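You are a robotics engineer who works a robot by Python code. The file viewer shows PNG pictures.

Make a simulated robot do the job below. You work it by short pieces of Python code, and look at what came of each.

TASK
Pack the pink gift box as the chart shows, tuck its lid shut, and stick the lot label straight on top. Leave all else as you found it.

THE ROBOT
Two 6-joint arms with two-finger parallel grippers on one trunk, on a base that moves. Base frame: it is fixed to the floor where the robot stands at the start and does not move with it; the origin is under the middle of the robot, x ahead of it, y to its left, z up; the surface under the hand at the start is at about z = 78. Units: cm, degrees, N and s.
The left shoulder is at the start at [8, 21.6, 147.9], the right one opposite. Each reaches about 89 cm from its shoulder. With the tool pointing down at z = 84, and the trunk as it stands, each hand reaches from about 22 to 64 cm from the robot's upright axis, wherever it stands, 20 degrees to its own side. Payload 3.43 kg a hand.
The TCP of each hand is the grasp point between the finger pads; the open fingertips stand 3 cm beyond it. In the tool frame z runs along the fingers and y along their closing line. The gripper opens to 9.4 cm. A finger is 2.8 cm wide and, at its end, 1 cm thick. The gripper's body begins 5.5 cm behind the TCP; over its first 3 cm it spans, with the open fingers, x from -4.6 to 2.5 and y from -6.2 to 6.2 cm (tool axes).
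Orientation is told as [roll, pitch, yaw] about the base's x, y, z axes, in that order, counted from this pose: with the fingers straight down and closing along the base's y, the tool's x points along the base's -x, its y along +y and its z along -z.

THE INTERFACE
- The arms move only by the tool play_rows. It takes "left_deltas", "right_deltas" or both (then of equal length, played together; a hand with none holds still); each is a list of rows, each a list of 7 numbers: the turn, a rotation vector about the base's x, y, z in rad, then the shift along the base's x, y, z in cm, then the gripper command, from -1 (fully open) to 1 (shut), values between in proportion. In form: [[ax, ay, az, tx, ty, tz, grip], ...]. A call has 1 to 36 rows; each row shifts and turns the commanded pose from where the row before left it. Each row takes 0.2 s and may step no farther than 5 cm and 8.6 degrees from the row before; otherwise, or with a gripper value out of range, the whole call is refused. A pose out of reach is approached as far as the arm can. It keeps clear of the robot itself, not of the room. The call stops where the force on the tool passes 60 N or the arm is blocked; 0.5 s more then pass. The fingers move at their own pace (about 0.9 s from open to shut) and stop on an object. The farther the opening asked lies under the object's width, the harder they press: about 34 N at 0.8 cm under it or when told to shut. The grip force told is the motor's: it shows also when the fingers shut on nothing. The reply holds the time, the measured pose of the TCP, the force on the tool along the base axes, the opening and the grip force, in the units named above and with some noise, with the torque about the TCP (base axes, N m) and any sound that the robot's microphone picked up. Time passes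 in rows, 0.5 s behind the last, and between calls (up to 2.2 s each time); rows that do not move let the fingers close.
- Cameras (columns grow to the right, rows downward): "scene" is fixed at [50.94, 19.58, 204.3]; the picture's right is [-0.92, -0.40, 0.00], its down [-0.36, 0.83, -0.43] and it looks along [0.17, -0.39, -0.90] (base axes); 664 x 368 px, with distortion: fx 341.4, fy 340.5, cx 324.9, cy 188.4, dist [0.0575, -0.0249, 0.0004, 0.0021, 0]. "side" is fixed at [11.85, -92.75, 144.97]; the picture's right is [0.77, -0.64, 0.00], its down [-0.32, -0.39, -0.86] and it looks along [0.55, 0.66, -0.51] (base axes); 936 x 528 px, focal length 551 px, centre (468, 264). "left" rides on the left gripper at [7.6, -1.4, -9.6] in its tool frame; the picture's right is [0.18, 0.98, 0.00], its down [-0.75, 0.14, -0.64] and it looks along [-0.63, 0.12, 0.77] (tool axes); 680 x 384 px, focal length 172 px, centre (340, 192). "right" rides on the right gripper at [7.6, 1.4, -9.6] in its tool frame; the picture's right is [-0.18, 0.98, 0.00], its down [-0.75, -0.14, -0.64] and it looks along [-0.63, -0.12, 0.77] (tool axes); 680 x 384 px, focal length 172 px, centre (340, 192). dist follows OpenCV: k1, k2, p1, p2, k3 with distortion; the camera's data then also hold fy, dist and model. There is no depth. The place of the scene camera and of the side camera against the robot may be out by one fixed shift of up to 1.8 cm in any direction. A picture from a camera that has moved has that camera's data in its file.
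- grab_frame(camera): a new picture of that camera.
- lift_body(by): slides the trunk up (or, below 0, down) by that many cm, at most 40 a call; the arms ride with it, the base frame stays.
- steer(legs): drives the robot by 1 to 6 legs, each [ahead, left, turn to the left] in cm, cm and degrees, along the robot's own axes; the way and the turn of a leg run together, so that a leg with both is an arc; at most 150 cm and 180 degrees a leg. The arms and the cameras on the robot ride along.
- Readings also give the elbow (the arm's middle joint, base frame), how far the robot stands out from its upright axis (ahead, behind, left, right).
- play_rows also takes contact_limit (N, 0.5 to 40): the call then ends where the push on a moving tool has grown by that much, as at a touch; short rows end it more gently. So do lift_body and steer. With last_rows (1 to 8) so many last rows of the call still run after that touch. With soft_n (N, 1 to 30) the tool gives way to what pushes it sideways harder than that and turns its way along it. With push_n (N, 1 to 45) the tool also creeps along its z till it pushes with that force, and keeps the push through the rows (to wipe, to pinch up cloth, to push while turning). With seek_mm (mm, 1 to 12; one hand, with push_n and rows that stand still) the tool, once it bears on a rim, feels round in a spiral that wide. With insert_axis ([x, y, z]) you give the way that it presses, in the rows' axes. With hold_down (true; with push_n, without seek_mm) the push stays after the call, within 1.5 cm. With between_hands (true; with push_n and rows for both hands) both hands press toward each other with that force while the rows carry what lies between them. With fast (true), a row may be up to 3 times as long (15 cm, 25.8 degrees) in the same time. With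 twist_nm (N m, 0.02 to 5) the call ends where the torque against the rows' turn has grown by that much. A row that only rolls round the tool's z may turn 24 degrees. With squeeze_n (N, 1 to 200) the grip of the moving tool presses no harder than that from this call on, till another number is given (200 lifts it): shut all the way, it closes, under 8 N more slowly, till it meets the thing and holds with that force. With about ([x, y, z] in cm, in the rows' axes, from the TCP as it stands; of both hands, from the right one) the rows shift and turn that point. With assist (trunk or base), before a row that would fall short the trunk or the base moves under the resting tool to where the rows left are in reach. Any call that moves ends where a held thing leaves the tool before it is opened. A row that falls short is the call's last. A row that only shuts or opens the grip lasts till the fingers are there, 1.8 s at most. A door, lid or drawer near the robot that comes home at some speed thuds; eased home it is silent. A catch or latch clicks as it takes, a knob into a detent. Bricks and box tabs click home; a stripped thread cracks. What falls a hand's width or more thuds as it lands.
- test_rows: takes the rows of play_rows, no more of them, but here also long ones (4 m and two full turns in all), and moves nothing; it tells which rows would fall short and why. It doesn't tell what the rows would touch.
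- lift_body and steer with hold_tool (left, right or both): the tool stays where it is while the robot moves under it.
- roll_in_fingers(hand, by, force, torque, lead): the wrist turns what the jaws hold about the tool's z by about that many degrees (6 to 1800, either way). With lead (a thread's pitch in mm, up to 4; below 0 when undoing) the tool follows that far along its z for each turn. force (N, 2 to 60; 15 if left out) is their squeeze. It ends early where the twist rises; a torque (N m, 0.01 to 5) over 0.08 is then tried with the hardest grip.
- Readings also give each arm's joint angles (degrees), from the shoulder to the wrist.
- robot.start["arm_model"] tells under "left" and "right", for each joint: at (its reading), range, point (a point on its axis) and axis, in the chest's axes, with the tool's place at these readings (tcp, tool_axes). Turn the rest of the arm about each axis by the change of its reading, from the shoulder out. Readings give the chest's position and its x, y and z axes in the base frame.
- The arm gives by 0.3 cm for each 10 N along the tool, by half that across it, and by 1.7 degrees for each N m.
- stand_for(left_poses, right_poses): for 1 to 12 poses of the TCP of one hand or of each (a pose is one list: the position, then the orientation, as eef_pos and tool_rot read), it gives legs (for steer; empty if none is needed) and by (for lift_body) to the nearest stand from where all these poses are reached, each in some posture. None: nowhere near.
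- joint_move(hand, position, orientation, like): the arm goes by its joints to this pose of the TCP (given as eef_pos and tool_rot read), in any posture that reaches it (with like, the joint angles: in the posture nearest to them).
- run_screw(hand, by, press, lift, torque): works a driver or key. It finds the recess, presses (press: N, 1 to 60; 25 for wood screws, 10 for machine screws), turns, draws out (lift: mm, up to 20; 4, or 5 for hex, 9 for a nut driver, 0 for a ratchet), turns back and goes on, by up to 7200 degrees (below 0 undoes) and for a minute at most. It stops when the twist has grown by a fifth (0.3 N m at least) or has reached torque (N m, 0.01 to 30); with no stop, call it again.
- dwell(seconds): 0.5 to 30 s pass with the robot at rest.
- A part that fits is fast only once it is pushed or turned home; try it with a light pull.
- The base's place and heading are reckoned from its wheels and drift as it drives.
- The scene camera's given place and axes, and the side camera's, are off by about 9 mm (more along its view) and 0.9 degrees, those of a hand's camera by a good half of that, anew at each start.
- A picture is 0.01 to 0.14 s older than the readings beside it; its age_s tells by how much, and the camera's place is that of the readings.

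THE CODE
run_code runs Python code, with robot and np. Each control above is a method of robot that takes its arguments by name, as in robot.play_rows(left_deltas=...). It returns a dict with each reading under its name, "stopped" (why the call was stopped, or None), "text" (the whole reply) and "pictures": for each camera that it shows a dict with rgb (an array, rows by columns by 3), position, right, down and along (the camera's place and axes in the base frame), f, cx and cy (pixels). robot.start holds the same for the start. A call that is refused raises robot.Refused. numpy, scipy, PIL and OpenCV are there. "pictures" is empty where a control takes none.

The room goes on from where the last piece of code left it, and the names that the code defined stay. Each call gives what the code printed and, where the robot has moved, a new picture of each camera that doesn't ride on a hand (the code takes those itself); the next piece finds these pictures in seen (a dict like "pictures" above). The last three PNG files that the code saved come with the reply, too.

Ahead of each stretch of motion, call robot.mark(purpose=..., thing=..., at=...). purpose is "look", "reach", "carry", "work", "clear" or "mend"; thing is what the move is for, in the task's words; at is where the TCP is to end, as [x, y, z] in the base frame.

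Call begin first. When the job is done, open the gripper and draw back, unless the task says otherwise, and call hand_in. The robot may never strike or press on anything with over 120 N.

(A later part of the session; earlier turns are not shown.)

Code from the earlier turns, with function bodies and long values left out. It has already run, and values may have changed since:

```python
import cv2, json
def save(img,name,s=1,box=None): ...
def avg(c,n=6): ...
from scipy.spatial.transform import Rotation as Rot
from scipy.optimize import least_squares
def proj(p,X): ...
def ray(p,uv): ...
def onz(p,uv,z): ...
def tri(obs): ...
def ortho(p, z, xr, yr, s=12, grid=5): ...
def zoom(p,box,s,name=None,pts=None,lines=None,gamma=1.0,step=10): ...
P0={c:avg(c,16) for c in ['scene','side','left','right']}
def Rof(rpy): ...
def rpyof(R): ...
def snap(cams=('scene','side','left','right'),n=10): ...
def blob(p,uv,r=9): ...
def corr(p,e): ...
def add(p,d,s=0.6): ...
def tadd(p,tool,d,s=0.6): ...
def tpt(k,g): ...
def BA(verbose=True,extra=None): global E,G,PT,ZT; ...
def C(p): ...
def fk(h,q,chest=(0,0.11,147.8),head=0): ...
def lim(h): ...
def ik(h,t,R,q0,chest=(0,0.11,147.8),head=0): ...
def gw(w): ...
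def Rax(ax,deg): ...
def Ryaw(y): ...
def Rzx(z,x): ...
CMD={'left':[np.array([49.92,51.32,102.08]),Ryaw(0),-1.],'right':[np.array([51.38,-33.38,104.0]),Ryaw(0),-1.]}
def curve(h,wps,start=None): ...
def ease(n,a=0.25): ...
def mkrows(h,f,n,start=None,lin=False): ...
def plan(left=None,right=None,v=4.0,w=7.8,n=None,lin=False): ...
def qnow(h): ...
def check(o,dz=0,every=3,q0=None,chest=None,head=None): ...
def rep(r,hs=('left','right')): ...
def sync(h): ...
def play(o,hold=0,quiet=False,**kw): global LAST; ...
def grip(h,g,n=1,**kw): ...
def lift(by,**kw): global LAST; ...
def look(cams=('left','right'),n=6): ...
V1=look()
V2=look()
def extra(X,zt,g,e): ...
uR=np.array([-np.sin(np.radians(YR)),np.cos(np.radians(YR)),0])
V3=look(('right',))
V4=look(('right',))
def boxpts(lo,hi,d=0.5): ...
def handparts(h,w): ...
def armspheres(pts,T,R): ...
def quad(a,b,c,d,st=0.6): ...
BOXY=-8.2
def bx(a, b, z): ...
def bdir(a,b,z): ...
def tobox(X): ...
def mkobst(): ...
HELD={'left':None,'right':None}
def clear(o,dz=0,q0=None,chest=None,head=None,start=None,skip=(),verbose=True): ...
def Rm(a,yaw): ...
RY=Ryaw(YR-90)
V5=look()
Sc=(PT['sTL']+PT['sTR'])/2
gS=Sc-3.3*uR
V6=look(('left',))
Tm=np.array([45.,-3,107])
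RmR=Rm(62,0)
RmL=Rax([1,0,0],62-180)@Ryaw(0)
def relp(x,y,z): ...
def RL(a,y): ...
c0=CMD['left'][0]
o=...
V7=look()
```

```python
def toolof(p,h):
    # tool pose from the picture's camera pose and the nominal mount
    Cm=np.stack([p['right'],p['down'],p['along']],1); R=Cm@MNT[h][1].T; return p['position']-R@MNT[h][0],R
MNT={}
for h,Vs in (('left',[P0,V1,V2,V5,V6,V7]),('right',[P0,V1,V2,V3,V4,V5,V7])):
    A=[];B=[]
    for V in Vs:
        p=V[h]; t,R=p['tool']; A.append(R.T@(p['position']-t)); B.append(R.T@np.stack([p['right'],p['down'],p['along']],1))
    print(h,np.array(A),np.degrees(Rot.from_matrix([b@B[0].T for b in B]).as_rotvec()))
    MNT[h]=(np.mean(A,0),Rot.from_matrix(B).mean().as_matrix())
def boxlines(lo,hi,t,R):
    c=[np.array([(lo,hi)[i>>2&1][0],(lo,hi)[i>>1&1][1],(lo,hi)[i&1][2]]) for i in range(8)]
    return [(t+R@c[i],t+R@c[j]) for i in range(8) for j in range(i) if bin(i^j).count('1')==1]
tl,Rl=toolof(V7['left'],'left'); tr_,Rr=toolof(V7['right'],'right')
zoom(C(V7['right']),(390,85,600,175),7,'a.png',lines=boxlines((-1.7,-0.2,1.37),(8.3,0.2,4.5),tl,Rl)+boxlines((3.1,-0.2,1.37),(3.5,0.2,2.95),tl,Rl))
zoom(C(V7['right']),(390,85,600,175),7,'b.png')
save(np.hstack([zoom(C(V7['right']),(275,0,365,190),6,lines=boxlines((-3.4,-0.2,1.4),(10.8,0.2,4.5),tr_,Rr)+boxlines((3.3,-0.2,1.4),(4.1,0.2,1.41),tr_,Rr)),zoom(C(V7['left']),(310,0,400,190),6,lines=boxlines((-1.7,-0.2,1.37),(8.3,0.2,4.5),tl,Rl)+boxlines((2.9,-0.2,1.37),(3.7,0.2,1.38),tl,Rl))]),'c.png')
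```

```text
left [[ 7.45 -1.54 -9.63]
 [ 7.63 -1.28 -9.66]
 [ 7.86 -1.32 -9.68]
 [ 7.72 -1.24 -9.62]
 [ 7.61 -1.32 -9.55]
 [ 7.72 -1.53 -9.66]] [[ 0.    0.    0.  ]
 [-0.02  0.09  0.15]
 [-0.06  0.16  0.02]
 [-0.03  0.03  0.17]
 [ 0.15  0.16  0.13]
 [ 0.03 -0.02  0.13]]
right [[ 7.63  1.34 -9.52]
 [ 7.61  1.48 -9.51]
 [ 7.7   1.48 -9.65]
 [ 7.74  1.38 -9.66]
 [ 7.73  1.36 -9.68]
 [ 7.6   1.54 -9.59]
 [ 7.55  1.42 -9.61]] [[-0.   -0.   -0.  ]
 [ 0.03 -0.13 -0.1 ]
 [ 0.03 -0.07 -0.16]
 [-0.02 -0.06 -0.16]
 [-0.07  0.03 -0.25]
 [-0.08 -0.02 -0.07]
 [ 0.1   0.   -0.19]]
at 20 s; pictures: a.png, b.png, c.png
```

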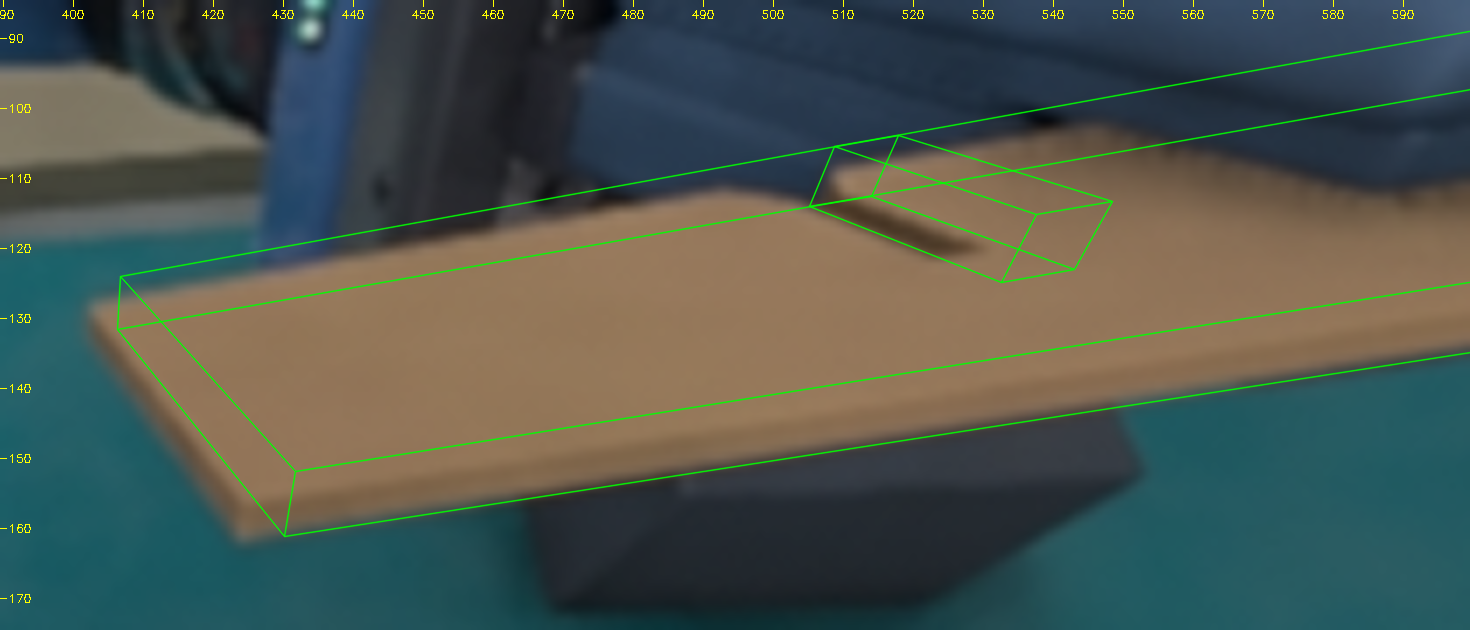

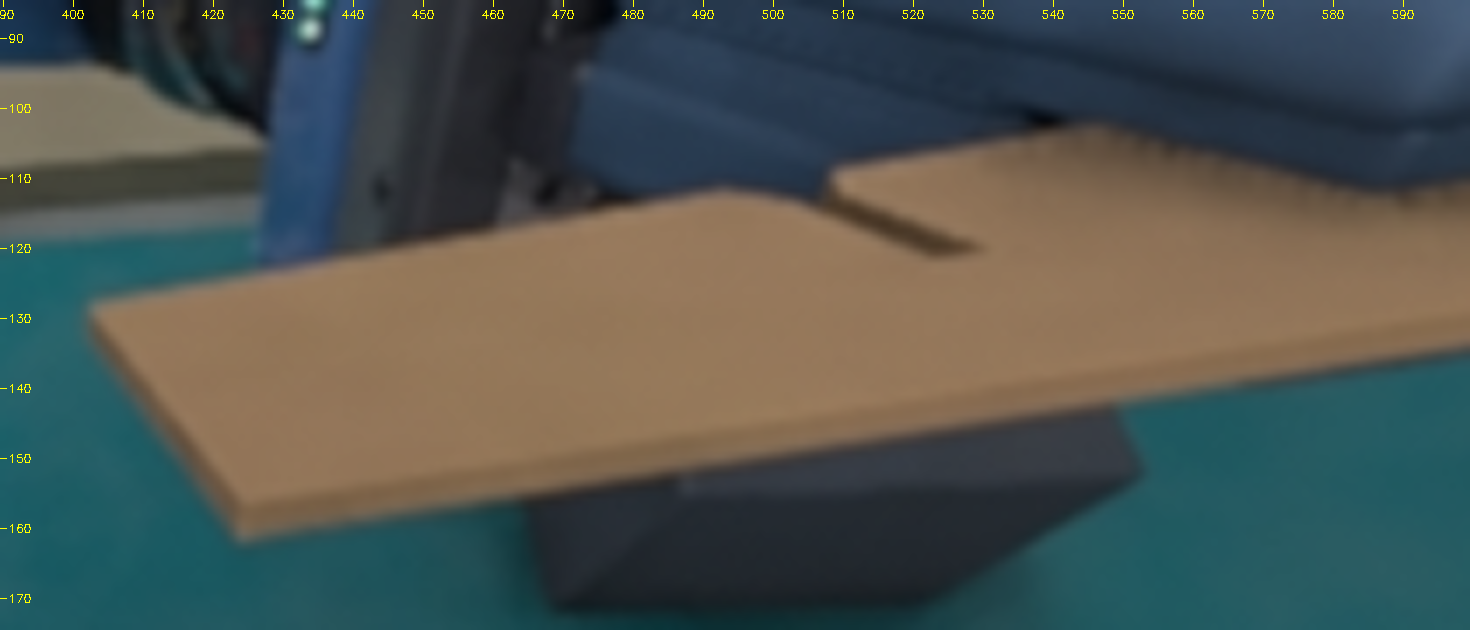

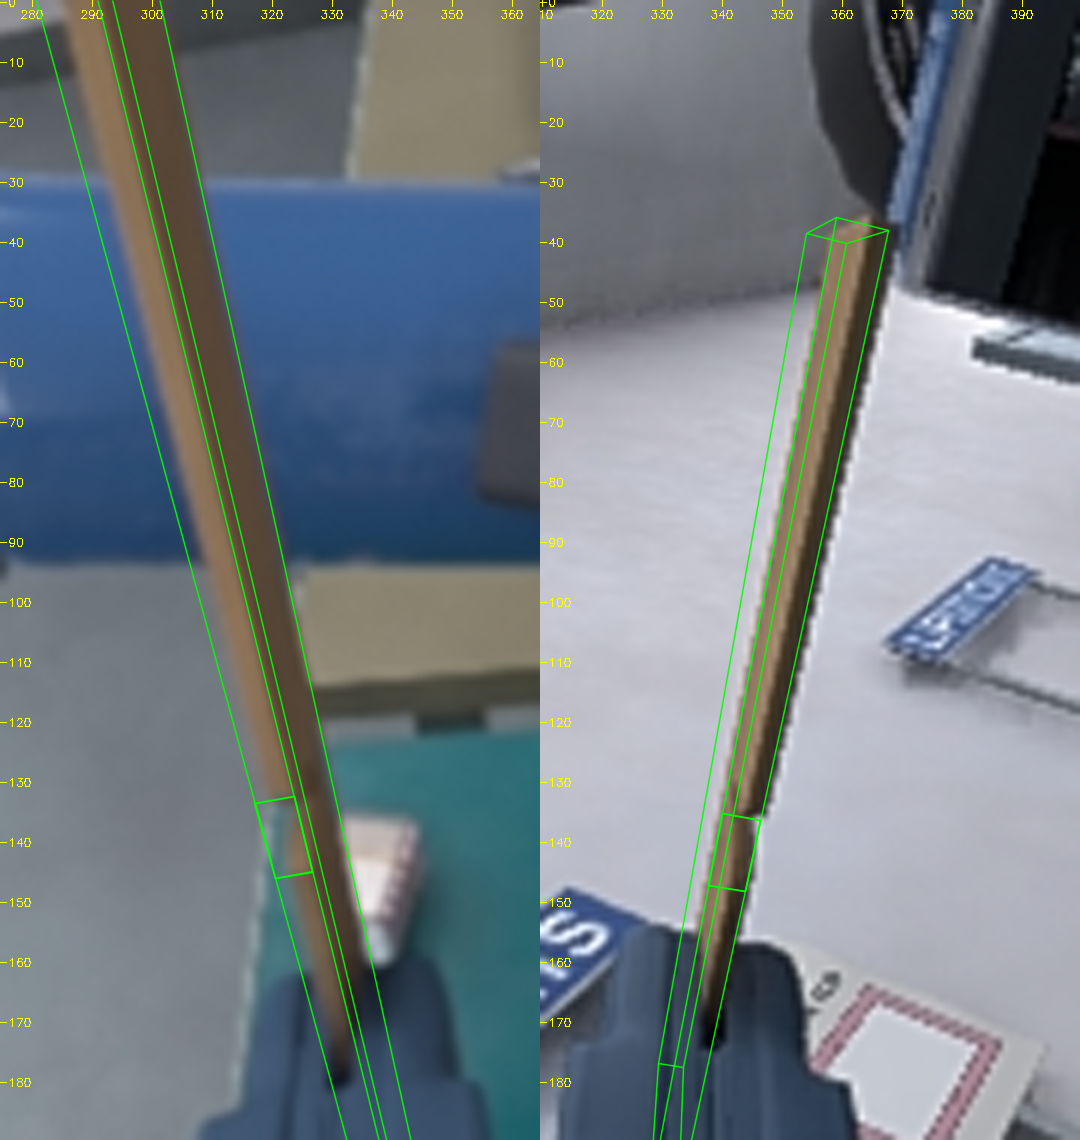

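```python
def fit_short(V,obs,prior=0.3):
    tl,Rl=toolof(V['left'],'left'); tr_,Rr=toolof(V['right'],'right'); p=C(V['right'])
    up=np.sign((Rl[:,1])@(Rr[:,0]))  # left y sign that faces the right camera
    def pts(x):
        H,mw,sw=x[3:6]; th=0.125*up
        return {'e0':(8.3,th,1.37),'e1':(8.3,th,1.37+H),'e1b':(8.3,-th,1.37+H),'m+':(3.3+mw,th,1.37),'m-':(3.3-mw,th,1.37),'b+':(3.3+sw,th,1.37+H/2),'b-':(3.3-sw,th,1.37+H/2)}
    def f(x):
        q=pts(x); r=[]
        for k,uv in obs.items(): r+=list((proj(p,tl+Rl@np.array(q[k])+Rr@x[:3])-uv)/0.7)
        return np.r_[r,x[:3]/prior,(x[3]-3.1)/0.1]
    s=least_squares(f,[0,0,0,3.1,0.4,0.15]); print(s.x,s.fun.round(1))
    rel=Rr.T@(tl+Rl@np.array([3.3,0,1.37])-tr_)
    print('slot mouth in right frame: kin',rel,'seen',rel+s.x[:3],'rel rot',np.degrees(Rot.from_matrix(Rr.T@Rl@(RmR.T@RmL).T).as_rotvec()))
    return rel+s.x[:3]
m=fit_short(V7,{'e0':(402,128.3),'e1':(424,156.7),'e1b':(424.3,162),'m+':(492.5,111.3),'m-':(508.5,108.7),'b+':(523,121.2),'b-':(530,119.8)})
def onplane_tool(V,h,uv,ax,val):
    t,R=toolof(V[h],h); p=C(V[h]); o=R.T@(p['position']-t); d=R.T@ray(p,uv); return o+d*(val-o[ax])/d[ax]
print('long mouth near',onplane_tool(V7,'right',(322,132.6),2,1.4),'long top edge',onplane_tool(V7,'right',(287,0),2,1.4),onplane_tool(V7,'right',(331.3,178),2,1.4))
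print('short mouth near',onplane_tool(V7,'left',(345.8,135.7),2,1.37),'end',onplane_tool(V7,'left',(367,36.2),2,1.37),onplane_tool(V7,'left',(338.2,173),2,1.37))
```

```text
[-0.31 -0.09  0.51  3.25  0.38  0.14] [ 0.  -0.2  0.4 -0.4 -1.2 -0.4  0.1  0.8  0.1  0.5  0.3 -0.2  0.4  0.1 -1.  -0.3  1.7  1.5]
slot mouth in right frame: kin [3.9  9.7  0.47] seen [3.6  9.62 0.97] rel rot [ 0.45  0.25 -0.12]
long mouth near [4.1  0.11 1.4 ] long top edge [9.49 0.05 1.4 ] [ 0.8  -0.05  1.4 ]
short mouth near [3.73 0.16 1.37] end [8.35 0.16 1.37] [0.94 0.19 1.37]
at 20 s; pictures: none, as the robot has not moved
```

```python
robot.mark(purpose='carry',thing='short strip',at=relp(3.75,3.25,1.5).tolist())
o=plan(left=[(relp(3.72,11,1.55),RmL),(relp(3.75,3.25,1.5),RmL)],v=2.2)
clear(o)
r=play(o)
V8=look()
zoom(V8['right'],(220,90,460,220),6,'a.png',gamma=0.8)
zoom(V8['left'],(220,60,460,220),6,'b.png',gamma=0.7)
```

```text
7 rows {'left/-dq': (-4.9, 2), 'right/-dq': (-0.4, 0), 'Lfing/Rfing': (0.5, 6), 'Lfing/Rbody': (3.9, 4), 'Lfing/Rheld': (1.5, 6), 'Lbody/Rfing': (3.9, 5), 'Lbody/Rheld': (2.5, 6), 'Lheld/Rfing': (1.9, 2), 'Lheld/Rbody': (2.7, 6), 'Lheld/Rheld': (1.3, 6)} {'left': [-5.0, 8.0, 80.0, 118.0, -87.0, -4.0]}
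t 22.2 stopped None chest [-0.02, -0.01, 140.05] base [0.06, 0.02, -0.0]
left [48.38, 0.15, 109.46] [-117.9, 0.1, -0.2] dpos [ 0.13  0.07 -0.15] drot [ 0.1  0.1 -0.2] F [0.3, 0.7, -0.8] T [-0.03, 0.01, -0.01] w 0.16 33.8 q [-4.7, 8.5, 0.0, 79.8, 118.1, -86.8, -3.6]
["left joints allow a turn about the tool's z of: [160.0, -170.0]"]
at 22 s; pictures: scene, side, a.png, b.png
```

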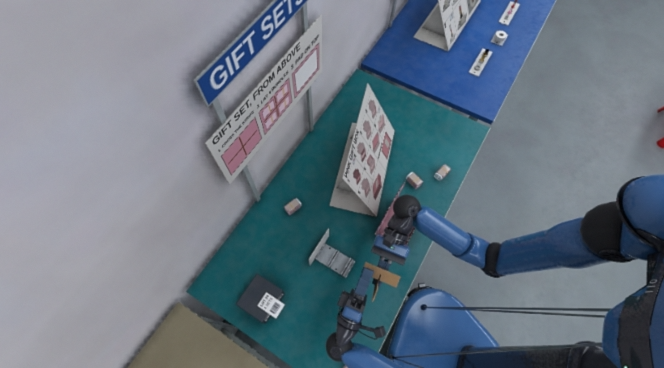

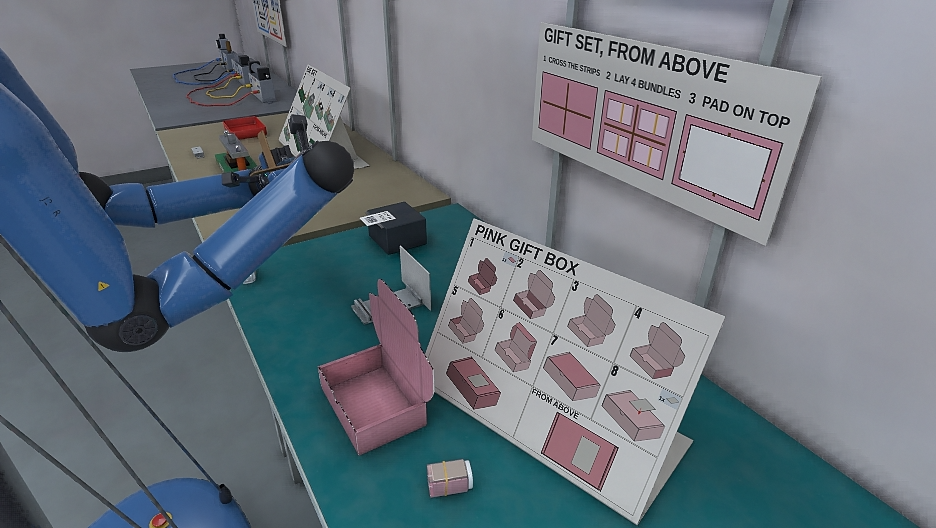

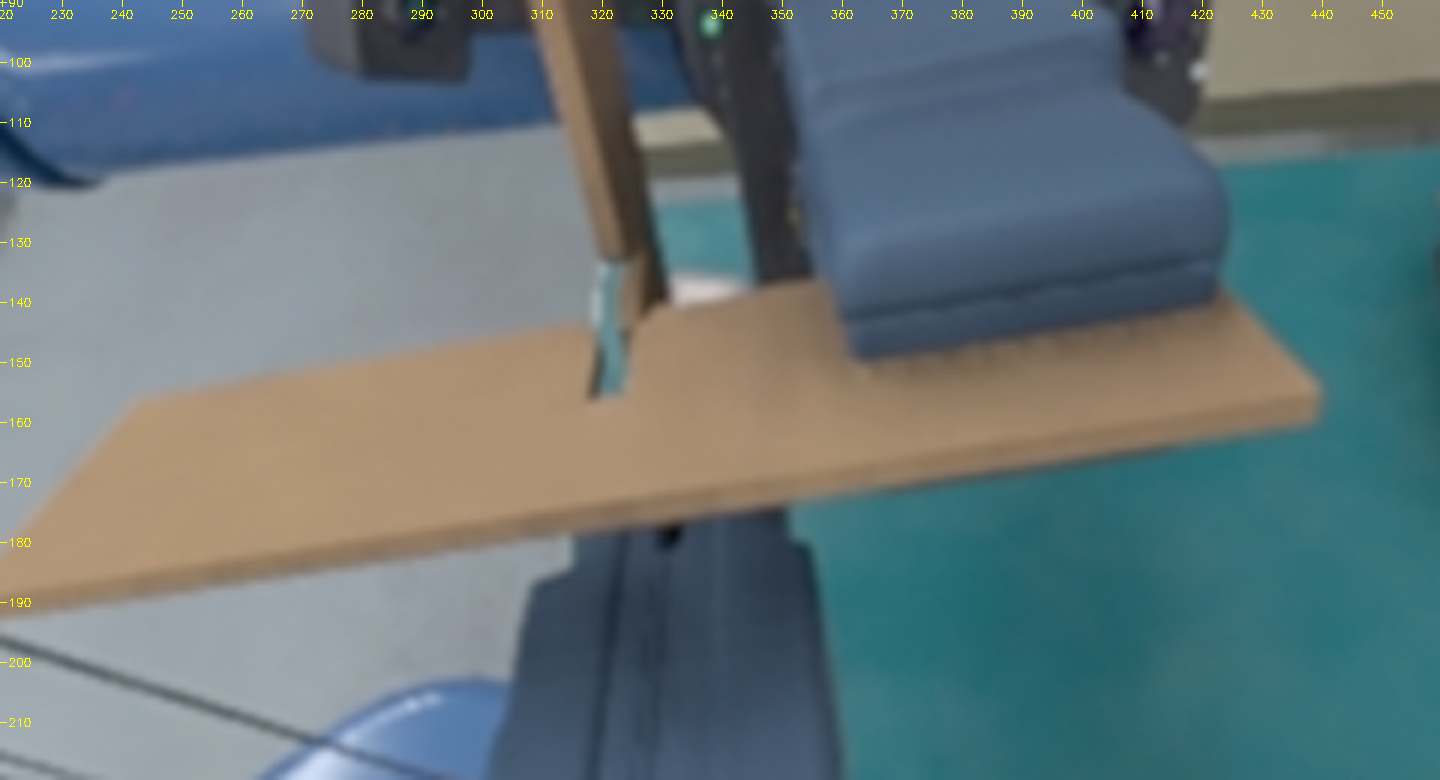

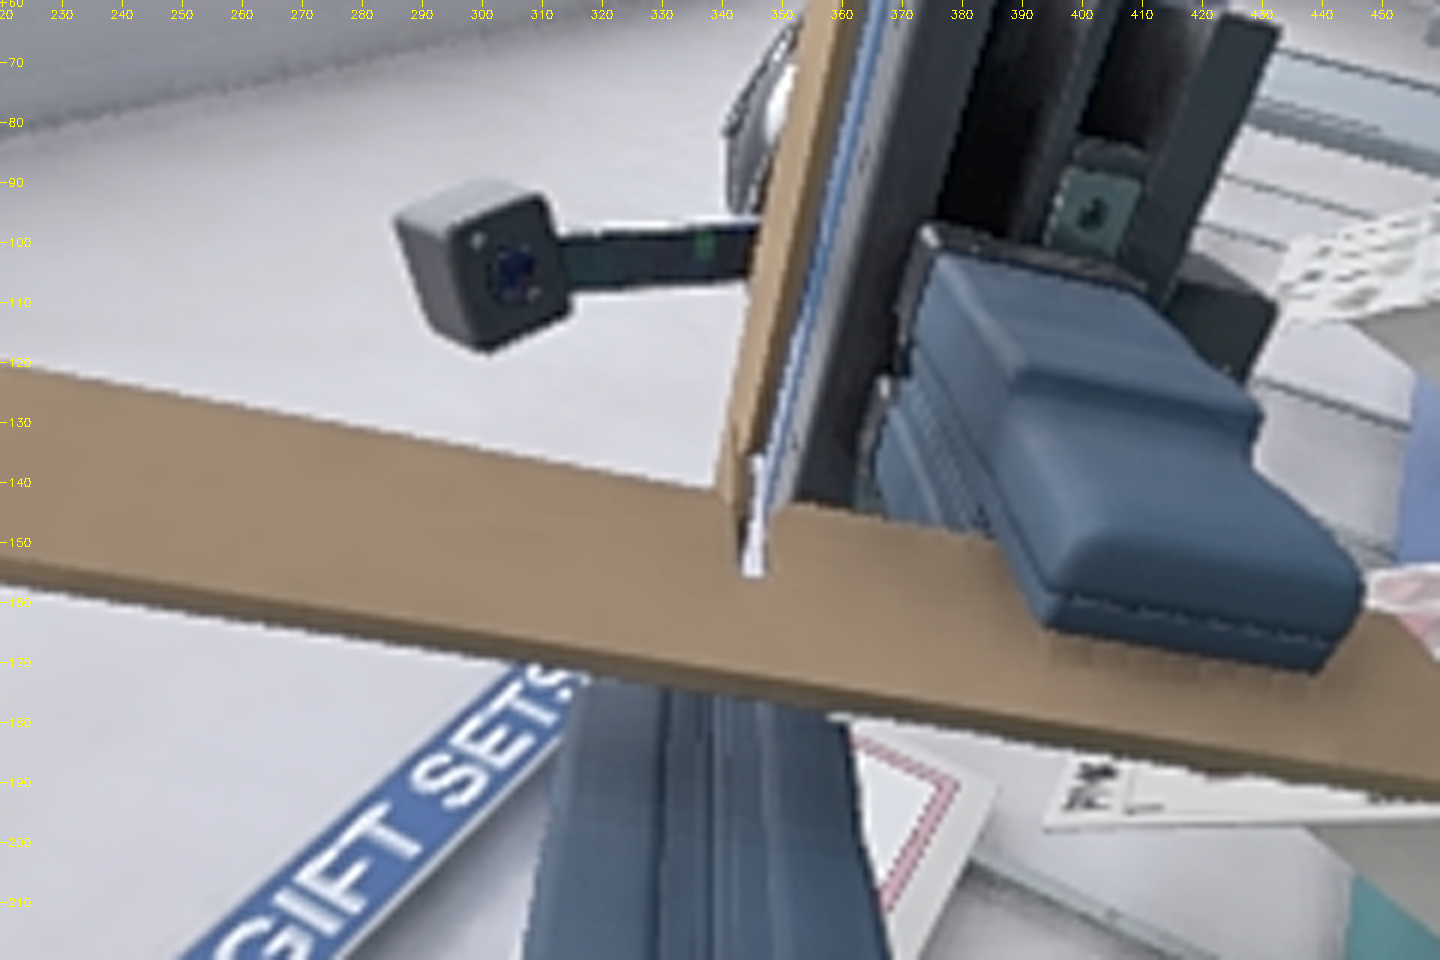

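```python
print('short slot in right frame',onplane_tool(V8,'right',(320.7,156.2),0,3.85),onplane_tool(V8,'right',(323,142.3),0,3.85))
print('long slot in left frame',onplane_tool(V8,'left',(345,155.7),0,3.47),onplane_tool(V8,'left',(345,142.7),0,3.47))
m=fit_short(V8,{'e0':(242,156.3),'m+':(316.5,143.5),'m-':(329.5,141),'b+':(317.7,156.7),'b-':(323.7,155.7)})
tl,Rl=toolof(V8['left'],'left'); tr_,Rr=toolof(V8['right'],'right')
for uv in [(242,156.3),(421,126),(440,154.3)]: print(onplane_tool(V8,'right',uv,0,3.85))
print(RmR.T@RmL)
```

```text
short slot in right frame [ 3.85  0.2  -1.1 ] [3.85 0.18 0.55]
long slot in left frame [ 3.47  0.1  -0.72] [3.47 0.15 0.92]
[-0.26  0.05  0.24  3.15  0.38  0.15] [-0.4  0.4  0.3  0.1  0.3  0.4 -0.1 -0.4 -0.1 -0.4 -0.9  0.2  0.8  0.5]
slot mouth in right frame: kin [3.98 0.14 0.3 ] seen [3.72 0.19 0.54] rel rot [0.12 0.34 0.07]
[ 3.85 -4.81  0.57]
[3.85 5.44 0.44]
[ 3.85  5.11 -2.59]
[[ 0. -1.  0.]
 [-1. -0.  0.]
 [ 0.  0. -1.]]
at 22 s; pictures: none, as the robot has not moved
```

```python
robot.mark(purpose='work',thing='strips',at=relp(3.77,3.15,5.5).tolist())
o=plan(left=[(relp(3.77,3.15,2.2),RmL),(relp(3.77,3.15,5.5),RmL)],v=0.45)
print(len(o['left'][0]))
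r=play(o,contact_limit=8)
rep(r)
V9=look()
zoom(V9['right'],(220,70,460,200),6,'a.png',gamma=0.8)
zoom(V9['left'],(220,60,460,200),6,'b.png',gamma=0.7)
tl,Rl=toolof(V9['left'],'left'); tr_,Rr=toolof(V9['right'],'right'); print(Rr.T@(tl-tr_))
```

```text
16
t 25.6 stopped None chest [-0.03, 0.0, 140.05] base [0.06, 0.02, -0.0]
left [48.34, 3.52, 107.69] [-118.0, 0.2, -0.1] dpos [ 0.19 -0.11 -0.06] drot [ 0.   0.2 -0.1] F [-0.4, 0.5, 2.6] T [-0.08, 0.06, 0.04] w 0.16 33.5 q [0.2, 8.6, 0.0, 76.1, 117.9, -92.7, -4.4]
["left joints allow a turn about the tool's z of: [160.0, -170.0]"]
t 25.6 stopped None chest [-0.03, 0.0, 140.05] base [0.06, 0.02, -0.0]
left [48.34, 3.52, 107.69] [-118.0, 0.2, -0.1] dpos [ 0.19 -0.11 -0.06] drot [ 0.   0.2 -0.1] F [-0.4, 0.5, 2.6] T [-0.08, 0.06, 0.04] w 0.16 33.5 q [0.2, 8.6, 0.0, 76.1, 117.9, -92.7, -4.4]
right [44.99, -3.06, 106.94] [0.2, 61.9, -90.1] dpos [-0.01 -0.06 -0.06] drot [-0.1  -0.09 -0.28] F [-0.3, 0.2, -2.1] T [-0.05, 0.02, 0.06] w 0.12 33.8 q [-0.6, 5.8, 0.0, 113.5, 64.6, -102.7, 116.5]
["left joints allow a turn about the tool's z of: [160.0, -170.0]"]
[3.95 3.44 5.75]
at 26 s; pictures: scene, side, a.png, b.png
```

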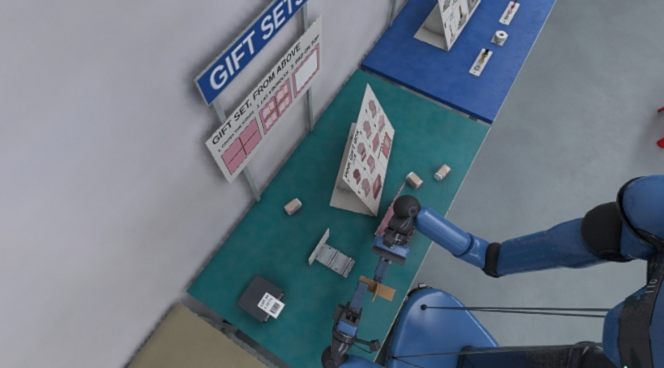

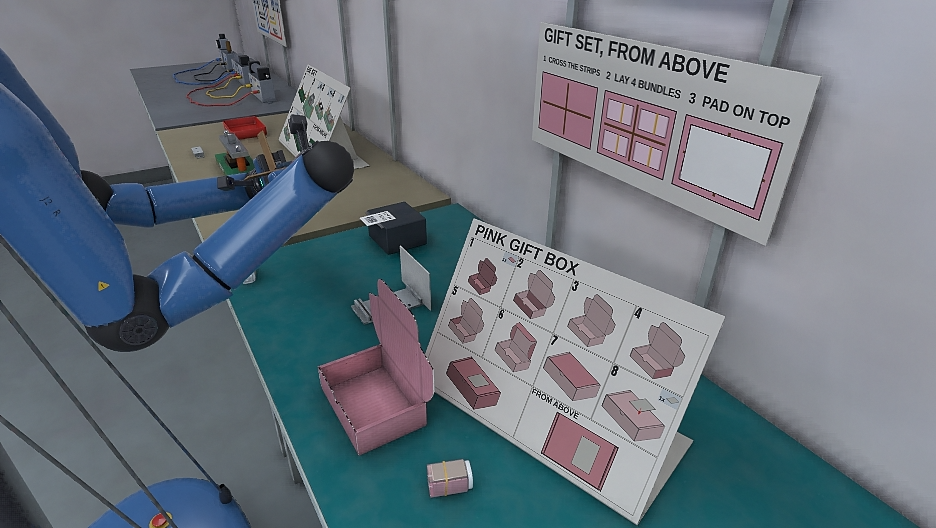

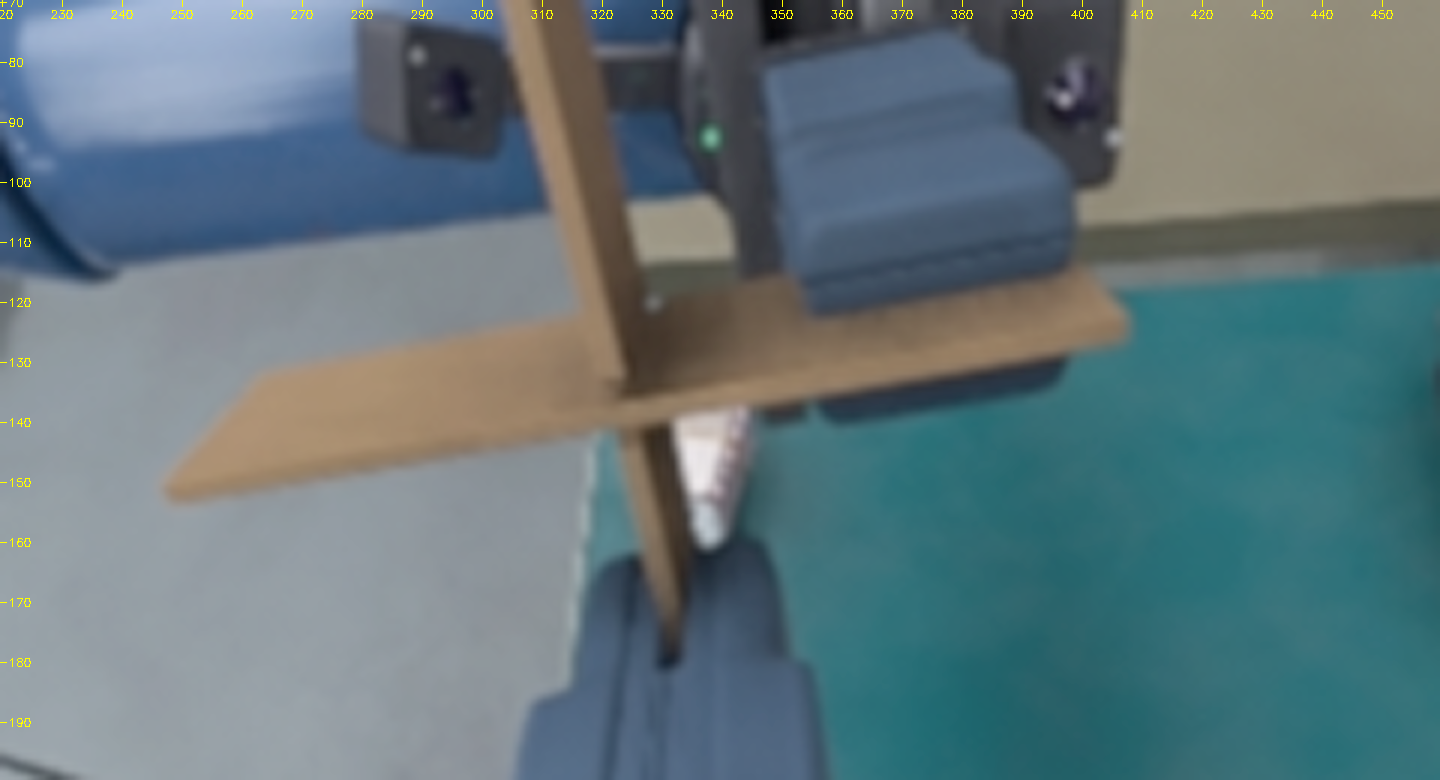

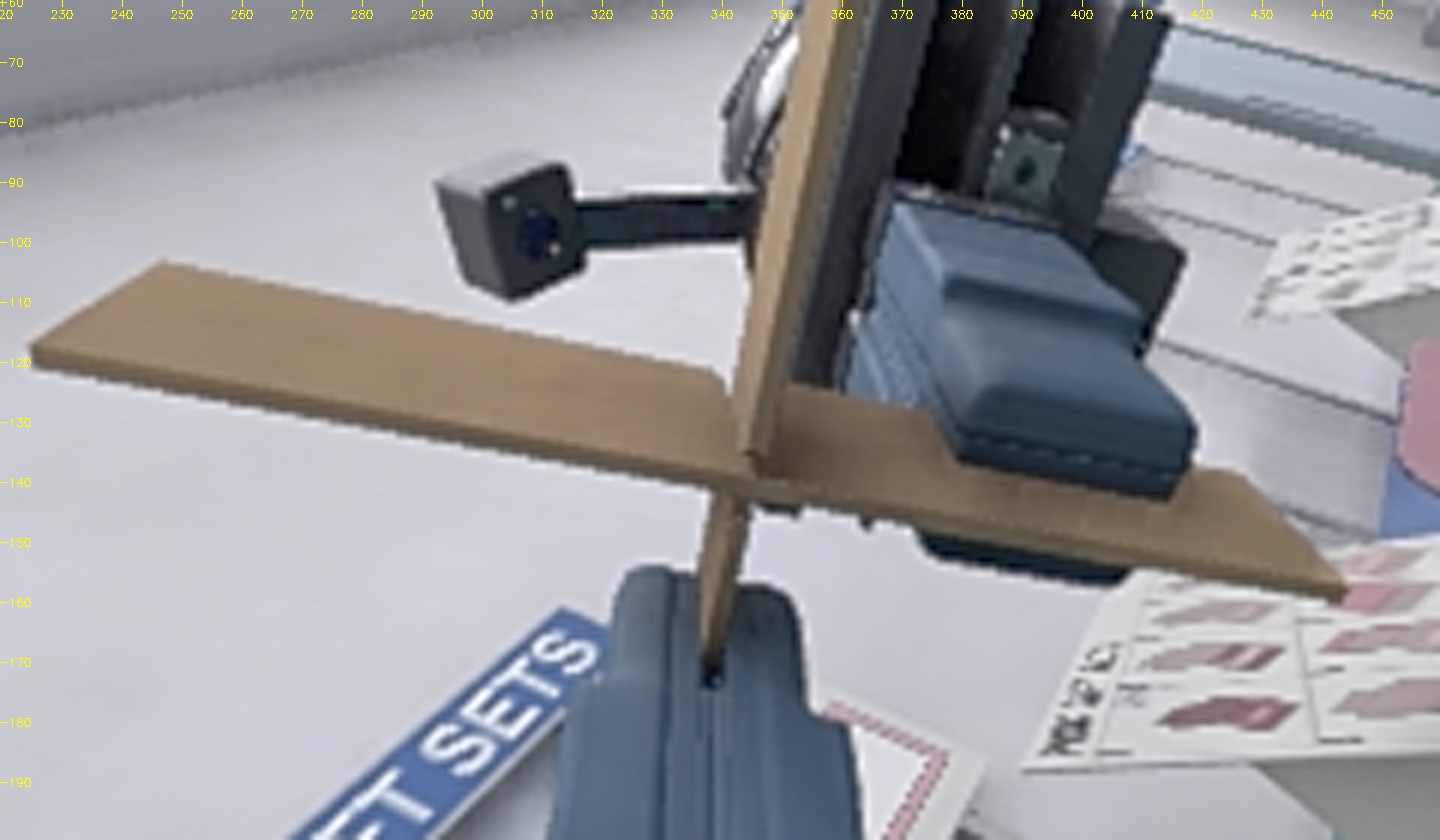

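```python
for uv in [(246.7,150.7),(408,122.5),(262.5,131.8)]: print(onplane_tool(V9,'right',uv,0,3.85))
for uv in [(224.7,117.3),(246.8,103),(443.5,157),(425.5,138.2)]: print(onplane_tool(V9,'left',uv,0,3.47))
o=plan(left=[(relp(3.82,3.15,5.9),RmL)],n=3,lin=True)
r=play(o,hold=2,contact_limit=5)
rep(r)
V10=look()
tl,Rl=toolof(V10['left'],'left'); tr_,Rr=toolof(V10['right'],'right'); print(Rr.T@(tl-tr_), RmR.T@np.array(r['left_wrist_force']),RmR.T@np.array(r['right_wrist_force']))
zoom(V10['right'],(220,70,460,200),6,'a.png',gamma=0.8)
zoom(V10['left'],(220,60,460,200),6,'b.png',gamma=0.7)
```

```text
[ 3.85 -4.86  1.32]
[3.85 5.02 1.25]
[ 3.85 -5.06  4.68]
[ 3.47 -6.97  1.53]
[ 3.47 -7.03  4.83]
[3.47 6.96 1.39]
[3.47 6.96 4.52]
t 26.9 stopped stopped in row 4 (left hand): the force on the tool changed by as much as was asked; the commanded pose now lies on the row's line, as far along as the tool got chest [-0.03, -0.01, 140.05] base [0.06, 0.02, -0.0]
left [48.36, 3.79, 107.64] [-117.9, 0.4, -0.1] dpos [ 0.21 -0.21  0.04] drot [ 0.1  0.4 -0.1] F [0.4, -0.9, 1.0] T [-0.02, 0.0, 0.03] w 0.16 34.6 q [0.4, 8.5, 0.0, 76.0, 117.9, -92.8, -4.4]
["left joints allow a turn about the tool's z of: [160.0, -170.0]", "stopped in row 4 (left hand): the force on the tool changed by as much as was asked; the commanded pose now lies on the row's line, as far along as the tool got"]
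t 26.9 stopped stopped in row 4 (left hand): the force on the tool changed by as much as was asked; the commanded pose now lies on the row's line, as far along as the tool got chest [-0.03, -0.01, 140.05] base [0.06, 0.02, -0.0]
left [48.36, 3.79, 107.64] [-117.9, 0.4, -0.1] dpos [0. 0. 0.] drot [0. 0. 0.] F [0.4, -0.9, 1.0] T [-0.02, 0.0, 0.03] w 0.16 34.6 q [0.4, 8.5, 0.0, 76.0, 117.9, -92.8, -4.4]
right [44.97, -2.94, 106.7] [0.0, 61.6, -90.0] dpos [-0.03  0.06 -0.3 ] drot [-0.4  0.  -0. ] F [-1.1, 0.3, -0.4] T [-0.03, -0.01, 0.0] w 0.12 34.2 q [-0.9, 5.8, 0.0, 113.4, 64.3, -102.6, 116.5]
["left joints allow a turn about the tool's z of: [160.0, -170.0]", "stopped in row 4 (left hand): the force on the tool changed by as much as was asked; the commanded pose now lies on the row's line, as far along as the tool got"]
[4.11 3.47 5.6 ] [ 0.46  0.4  -1.26] [-0.21 -1.1   0.45]
at 27 s; pictures: scene, side, a.png, b.png
```

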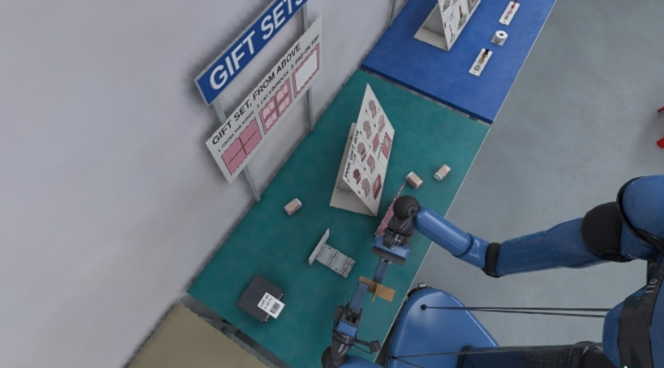

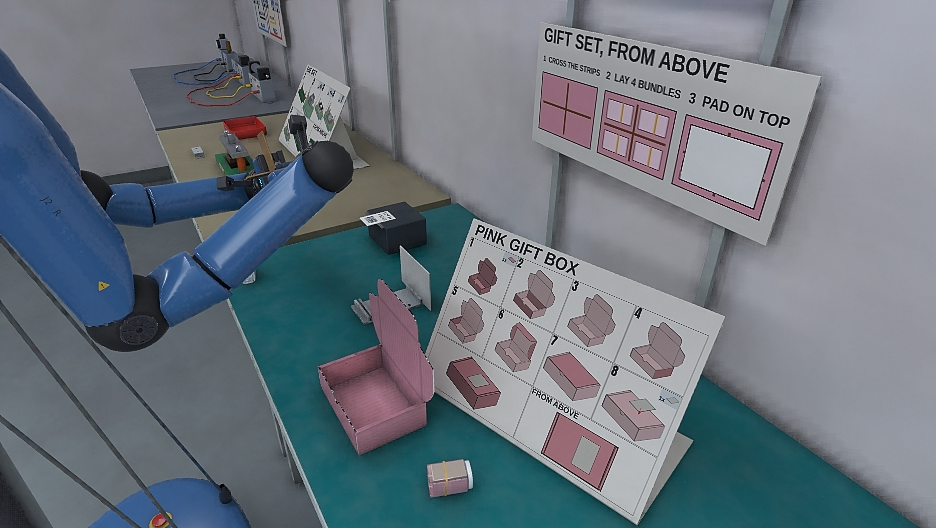

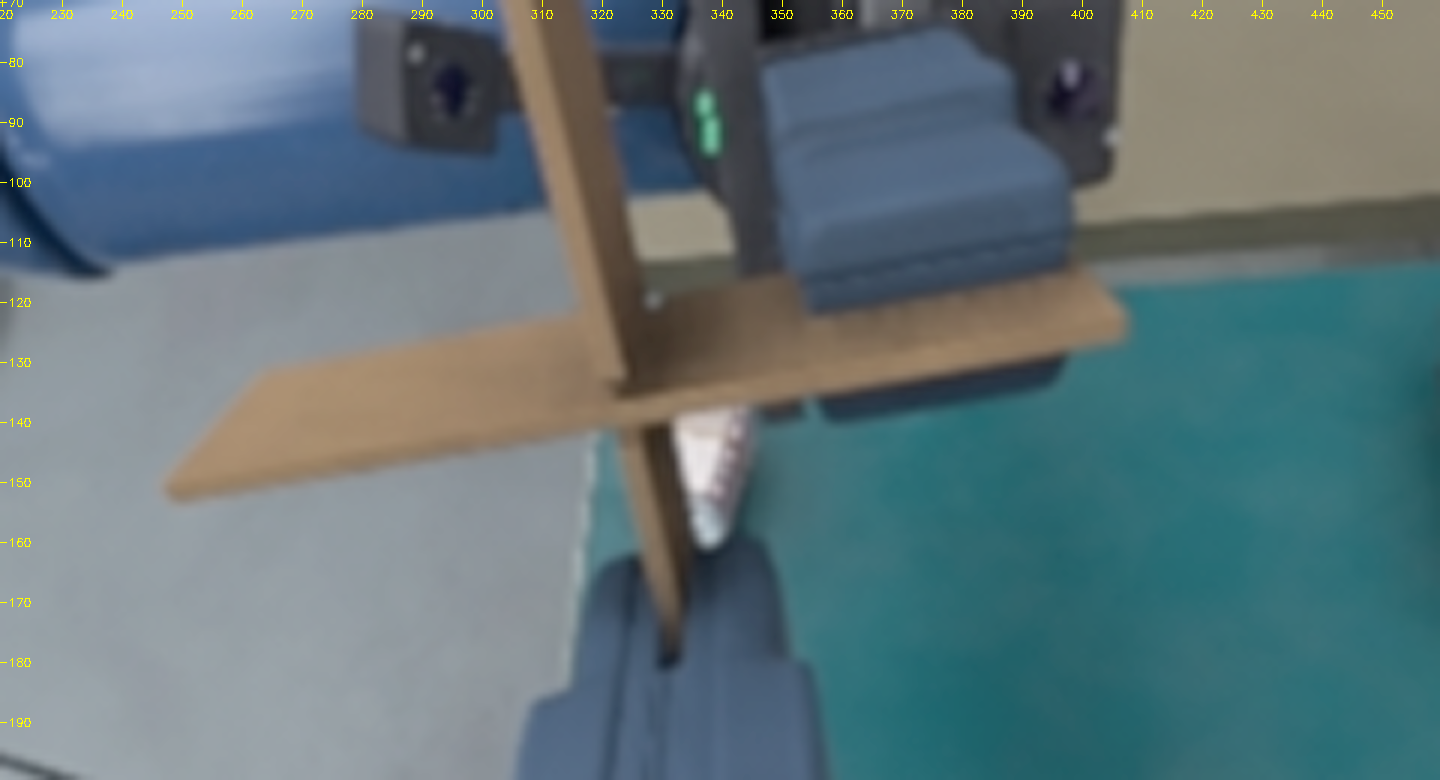

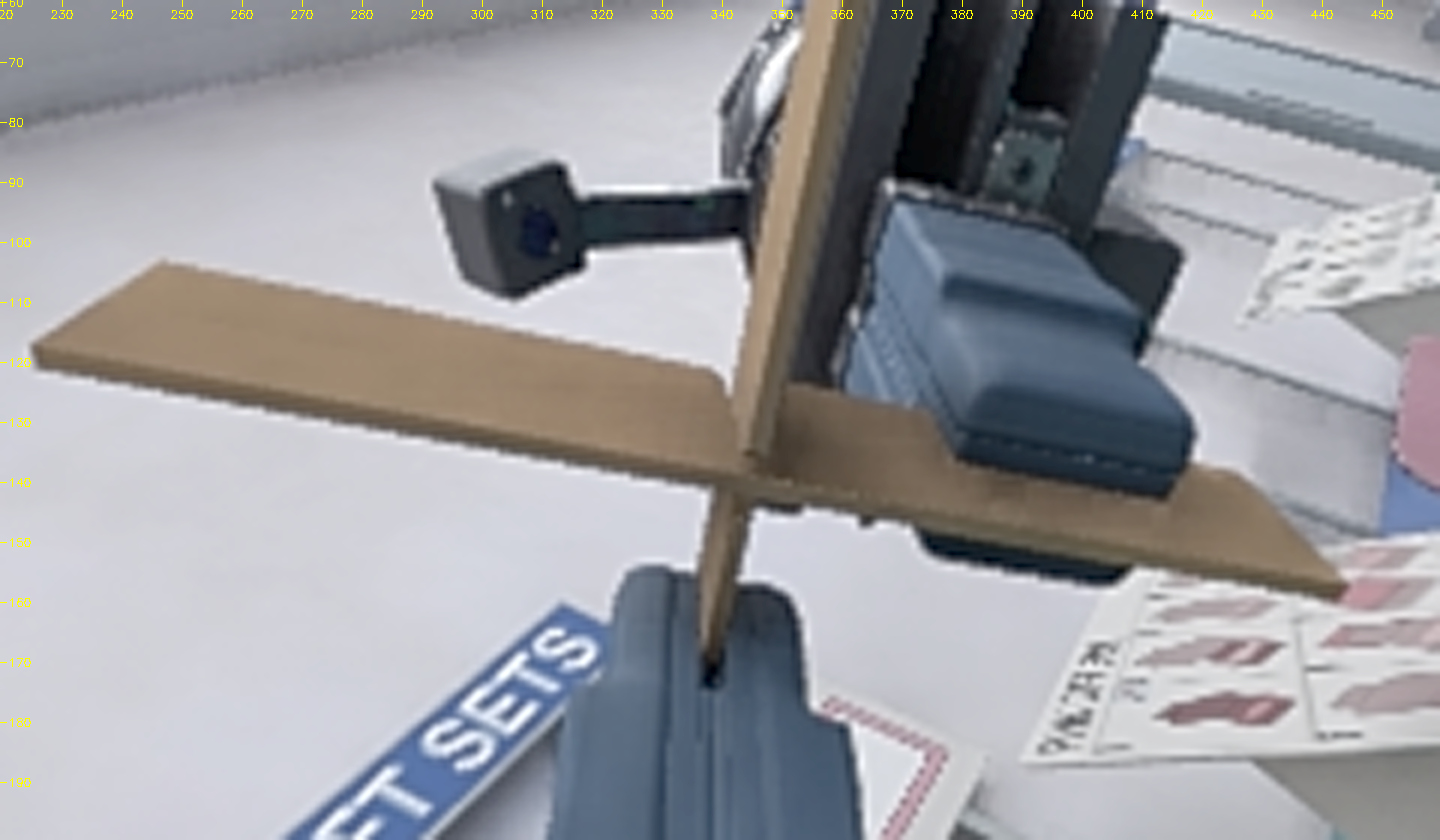

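```python
sync('right'); CMD['right'][0]=np.array([44.98,-2.96,106.75]); CMD['right'][1]=RmR; CMD['left'][1]=RmL
q=np.float32([(520+340/4-.4,10+321/4-.4),(520+627/4-.4,10+406/4-.4),(520+573/4-.4,10+679/4-.4),(520+309/4-.4,10+568/4-.4)])
Hm2=cv2.getPerspectiveTransform(q,np.float32([(60,60),(60+850,60),(60+850,60+575),(60,60+575)]))
save(cv2.warpPerspective(P0['side']['rgb'],Hm2,(970,700),flags=cv2.INTER_CUBIC),'a.png')
S3=look(('scene','side'),12)
def oz(p,c,z=81.05,r=6,s=35): return ortho(C(p),z,(c[0]-r,c[0]+r),(c[1]-r,c[1]+r),s,grid=2)
save(np.vstack([np.hstack([oz(V2['left'],(42,22)),oz(V1['left'],(42,22)),oz(V2['right'],(83,-21))]),np.hstack([oz(P0['right'],(43,-52)),oz(S3['scene'],(43,-52)),oz(S3['scene'],(33,-59))])]),'b.png')
```

```text
at 27 s; pictures: a.png, b.png
```

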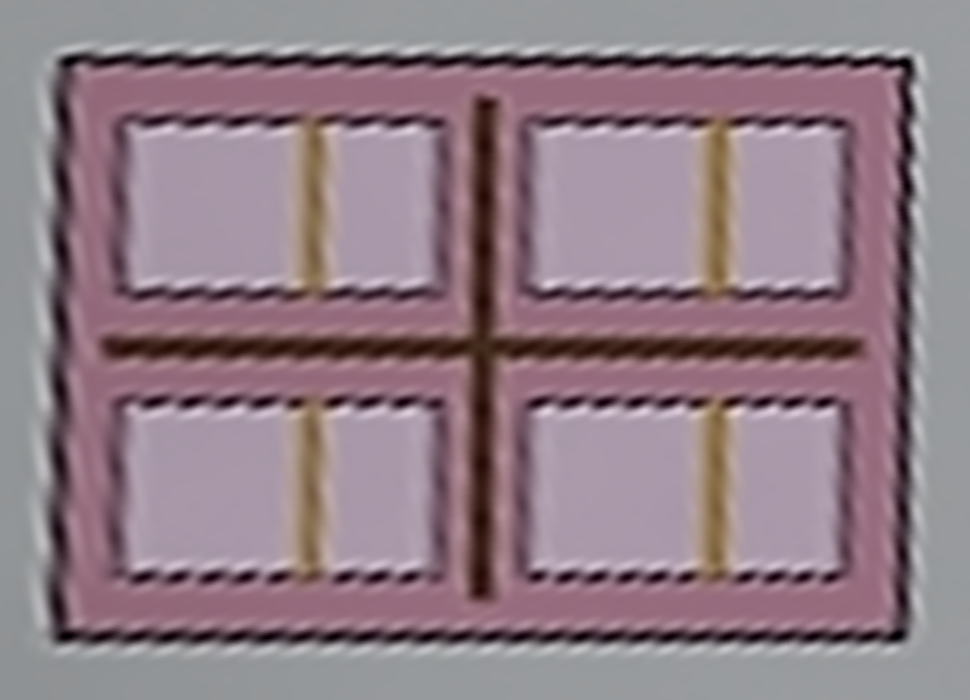

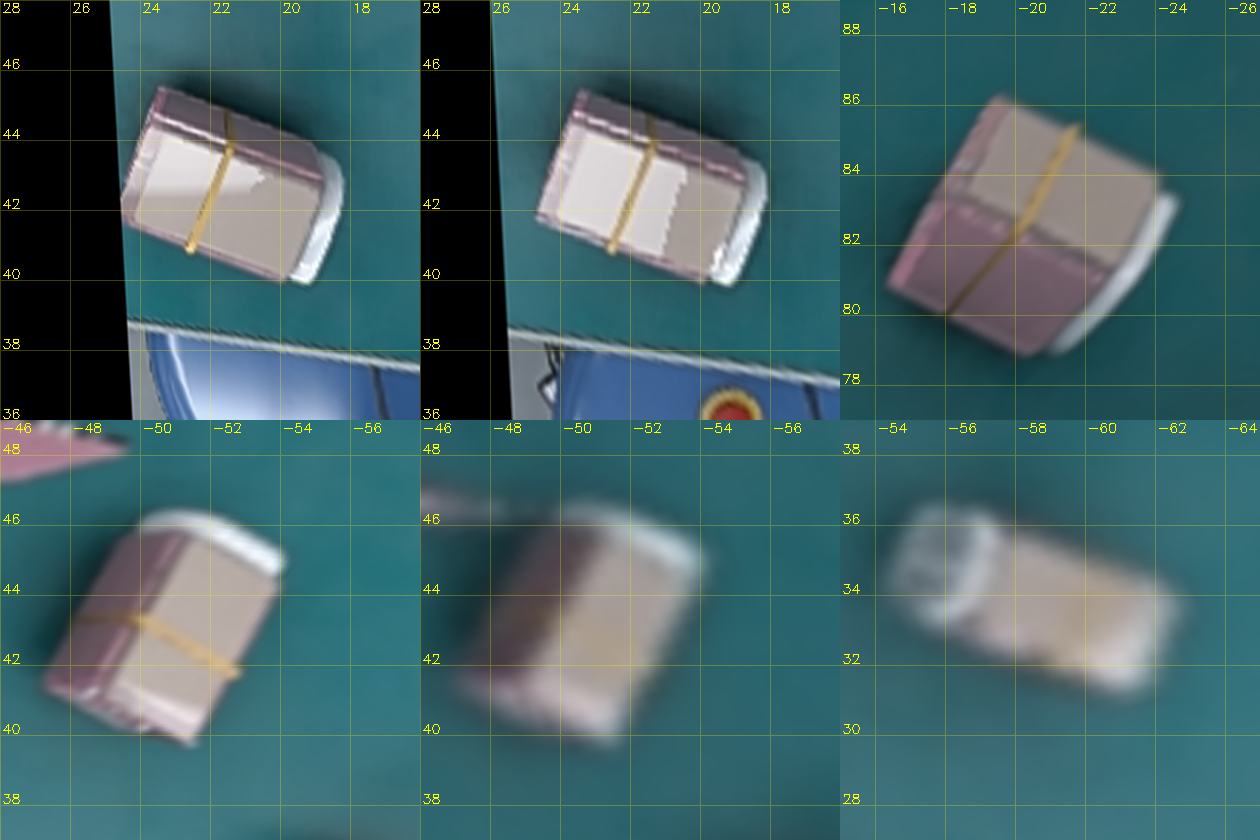

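```python
BUN={'A':(np.array([42.14,21.42]),-110.),'B':(np.array([83.7,-21.55]),-115.),'C':(np.array([43.1,-51.6]),-28.6),'D':(np.array([33.6,-59.4]),69.)}
BOXC=np.array([*np.mean([PT[n] for n in ['bFLt','bFRt','bRLt','bRRt']],0)[:2],77.85]); print(BOXC,[tobox(PT[n]) for n in ['bFLt','bFRt','bRLt','bRRt']])
OB=mkobst()
HELD['left']=None
HELD['right']=np.vstack([boxpts((3.72-7.1,-0.13,1.4),(3.72+7.1,0.13,4.55),0.3),boxpts((3.6,-5,1.4),(3.85,5,4.55),0.3)])
cl=CMD['left'][0]; zl=RmL[:,2]
RB=Ryaw(BOXY-90)
hovX=bx(-0.07,-3.72,10.6)
start={'left':[cl,RmL,gw(1.8)],'right':CMD['right']}
g0=CMD['left'][2]; CMD['left'][2]=gw(1.8)
o=plan(left=[(cl-zl*3.5,RmL,gw(1.8)),((47,14,103),RL(-100,8),gw(3)),((44.5,21,97),RL(-50,38),gw(5)),((42.14,21.42,89.5),Ryaw(70),gw(5.4))],
       right=[(Tm+[0,-0.2,-0.2],RmR),((44,-8,104),Rm(50,-8)),((41,-21,97),Rax([0,1,0],-8)@Rm(22,-10)),(bx(-1.6,-2.5,13.5),Rax([0,1,0],-3)@Rm(3,-8.2)),(hovX,RB)])
clear(o)
print(robot.test_rows(left_deltas=o['left'][0].tolist(),right_deltas=o['right'][0].tolist())['text'])
CMD['left'][2]=g0
```

```text
[ 42.64 -31.17  77.85] [array([-5.72,  8.47,  5.03]), array([-5.64, -8.46,  5.04]), array([5.68, 8.53, 5.04]), array([ 5.68, -8.54,  5.05])]
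27 rows {'left/-ikerr': (-1.0, 15), 'left/-dq': (-6.5, 20), 'left/jointmargin': (0.0, 12), 'right/-dq': (-4.2, 11), 'right/jointmargin': (4.1, 17), 'right/fing/lid': (4.1, 26), 'right/body/lid': (1.1, 26), 'right/held/lid': (0.8, 26), 'right/arm/lid': (2.8, 26), 'right/fing/walls': (3.7, 26), 'right/held/walls': (1.2, 26), 'Lfing/Rfing': (1.0, 0), 'Lfing/Rheld': (0.6, 1)} {'left': [-0.0, -1.0, 109.0, 0.0, -108.0, 70.0], 'right': [21.0, 2.0, 104.0, -0.0, -106.0, 77.0]}
left hand would fall short: row 13, 14 (row 13: joint 5 at its end (1 is at the shoulder); short by 0.6 cm and 4.0 degrees; another posture of the arm reaches the last pose; with assist the robot looks for a place from which the rows are in reach)
at 27 s; pictures: scene, side
```

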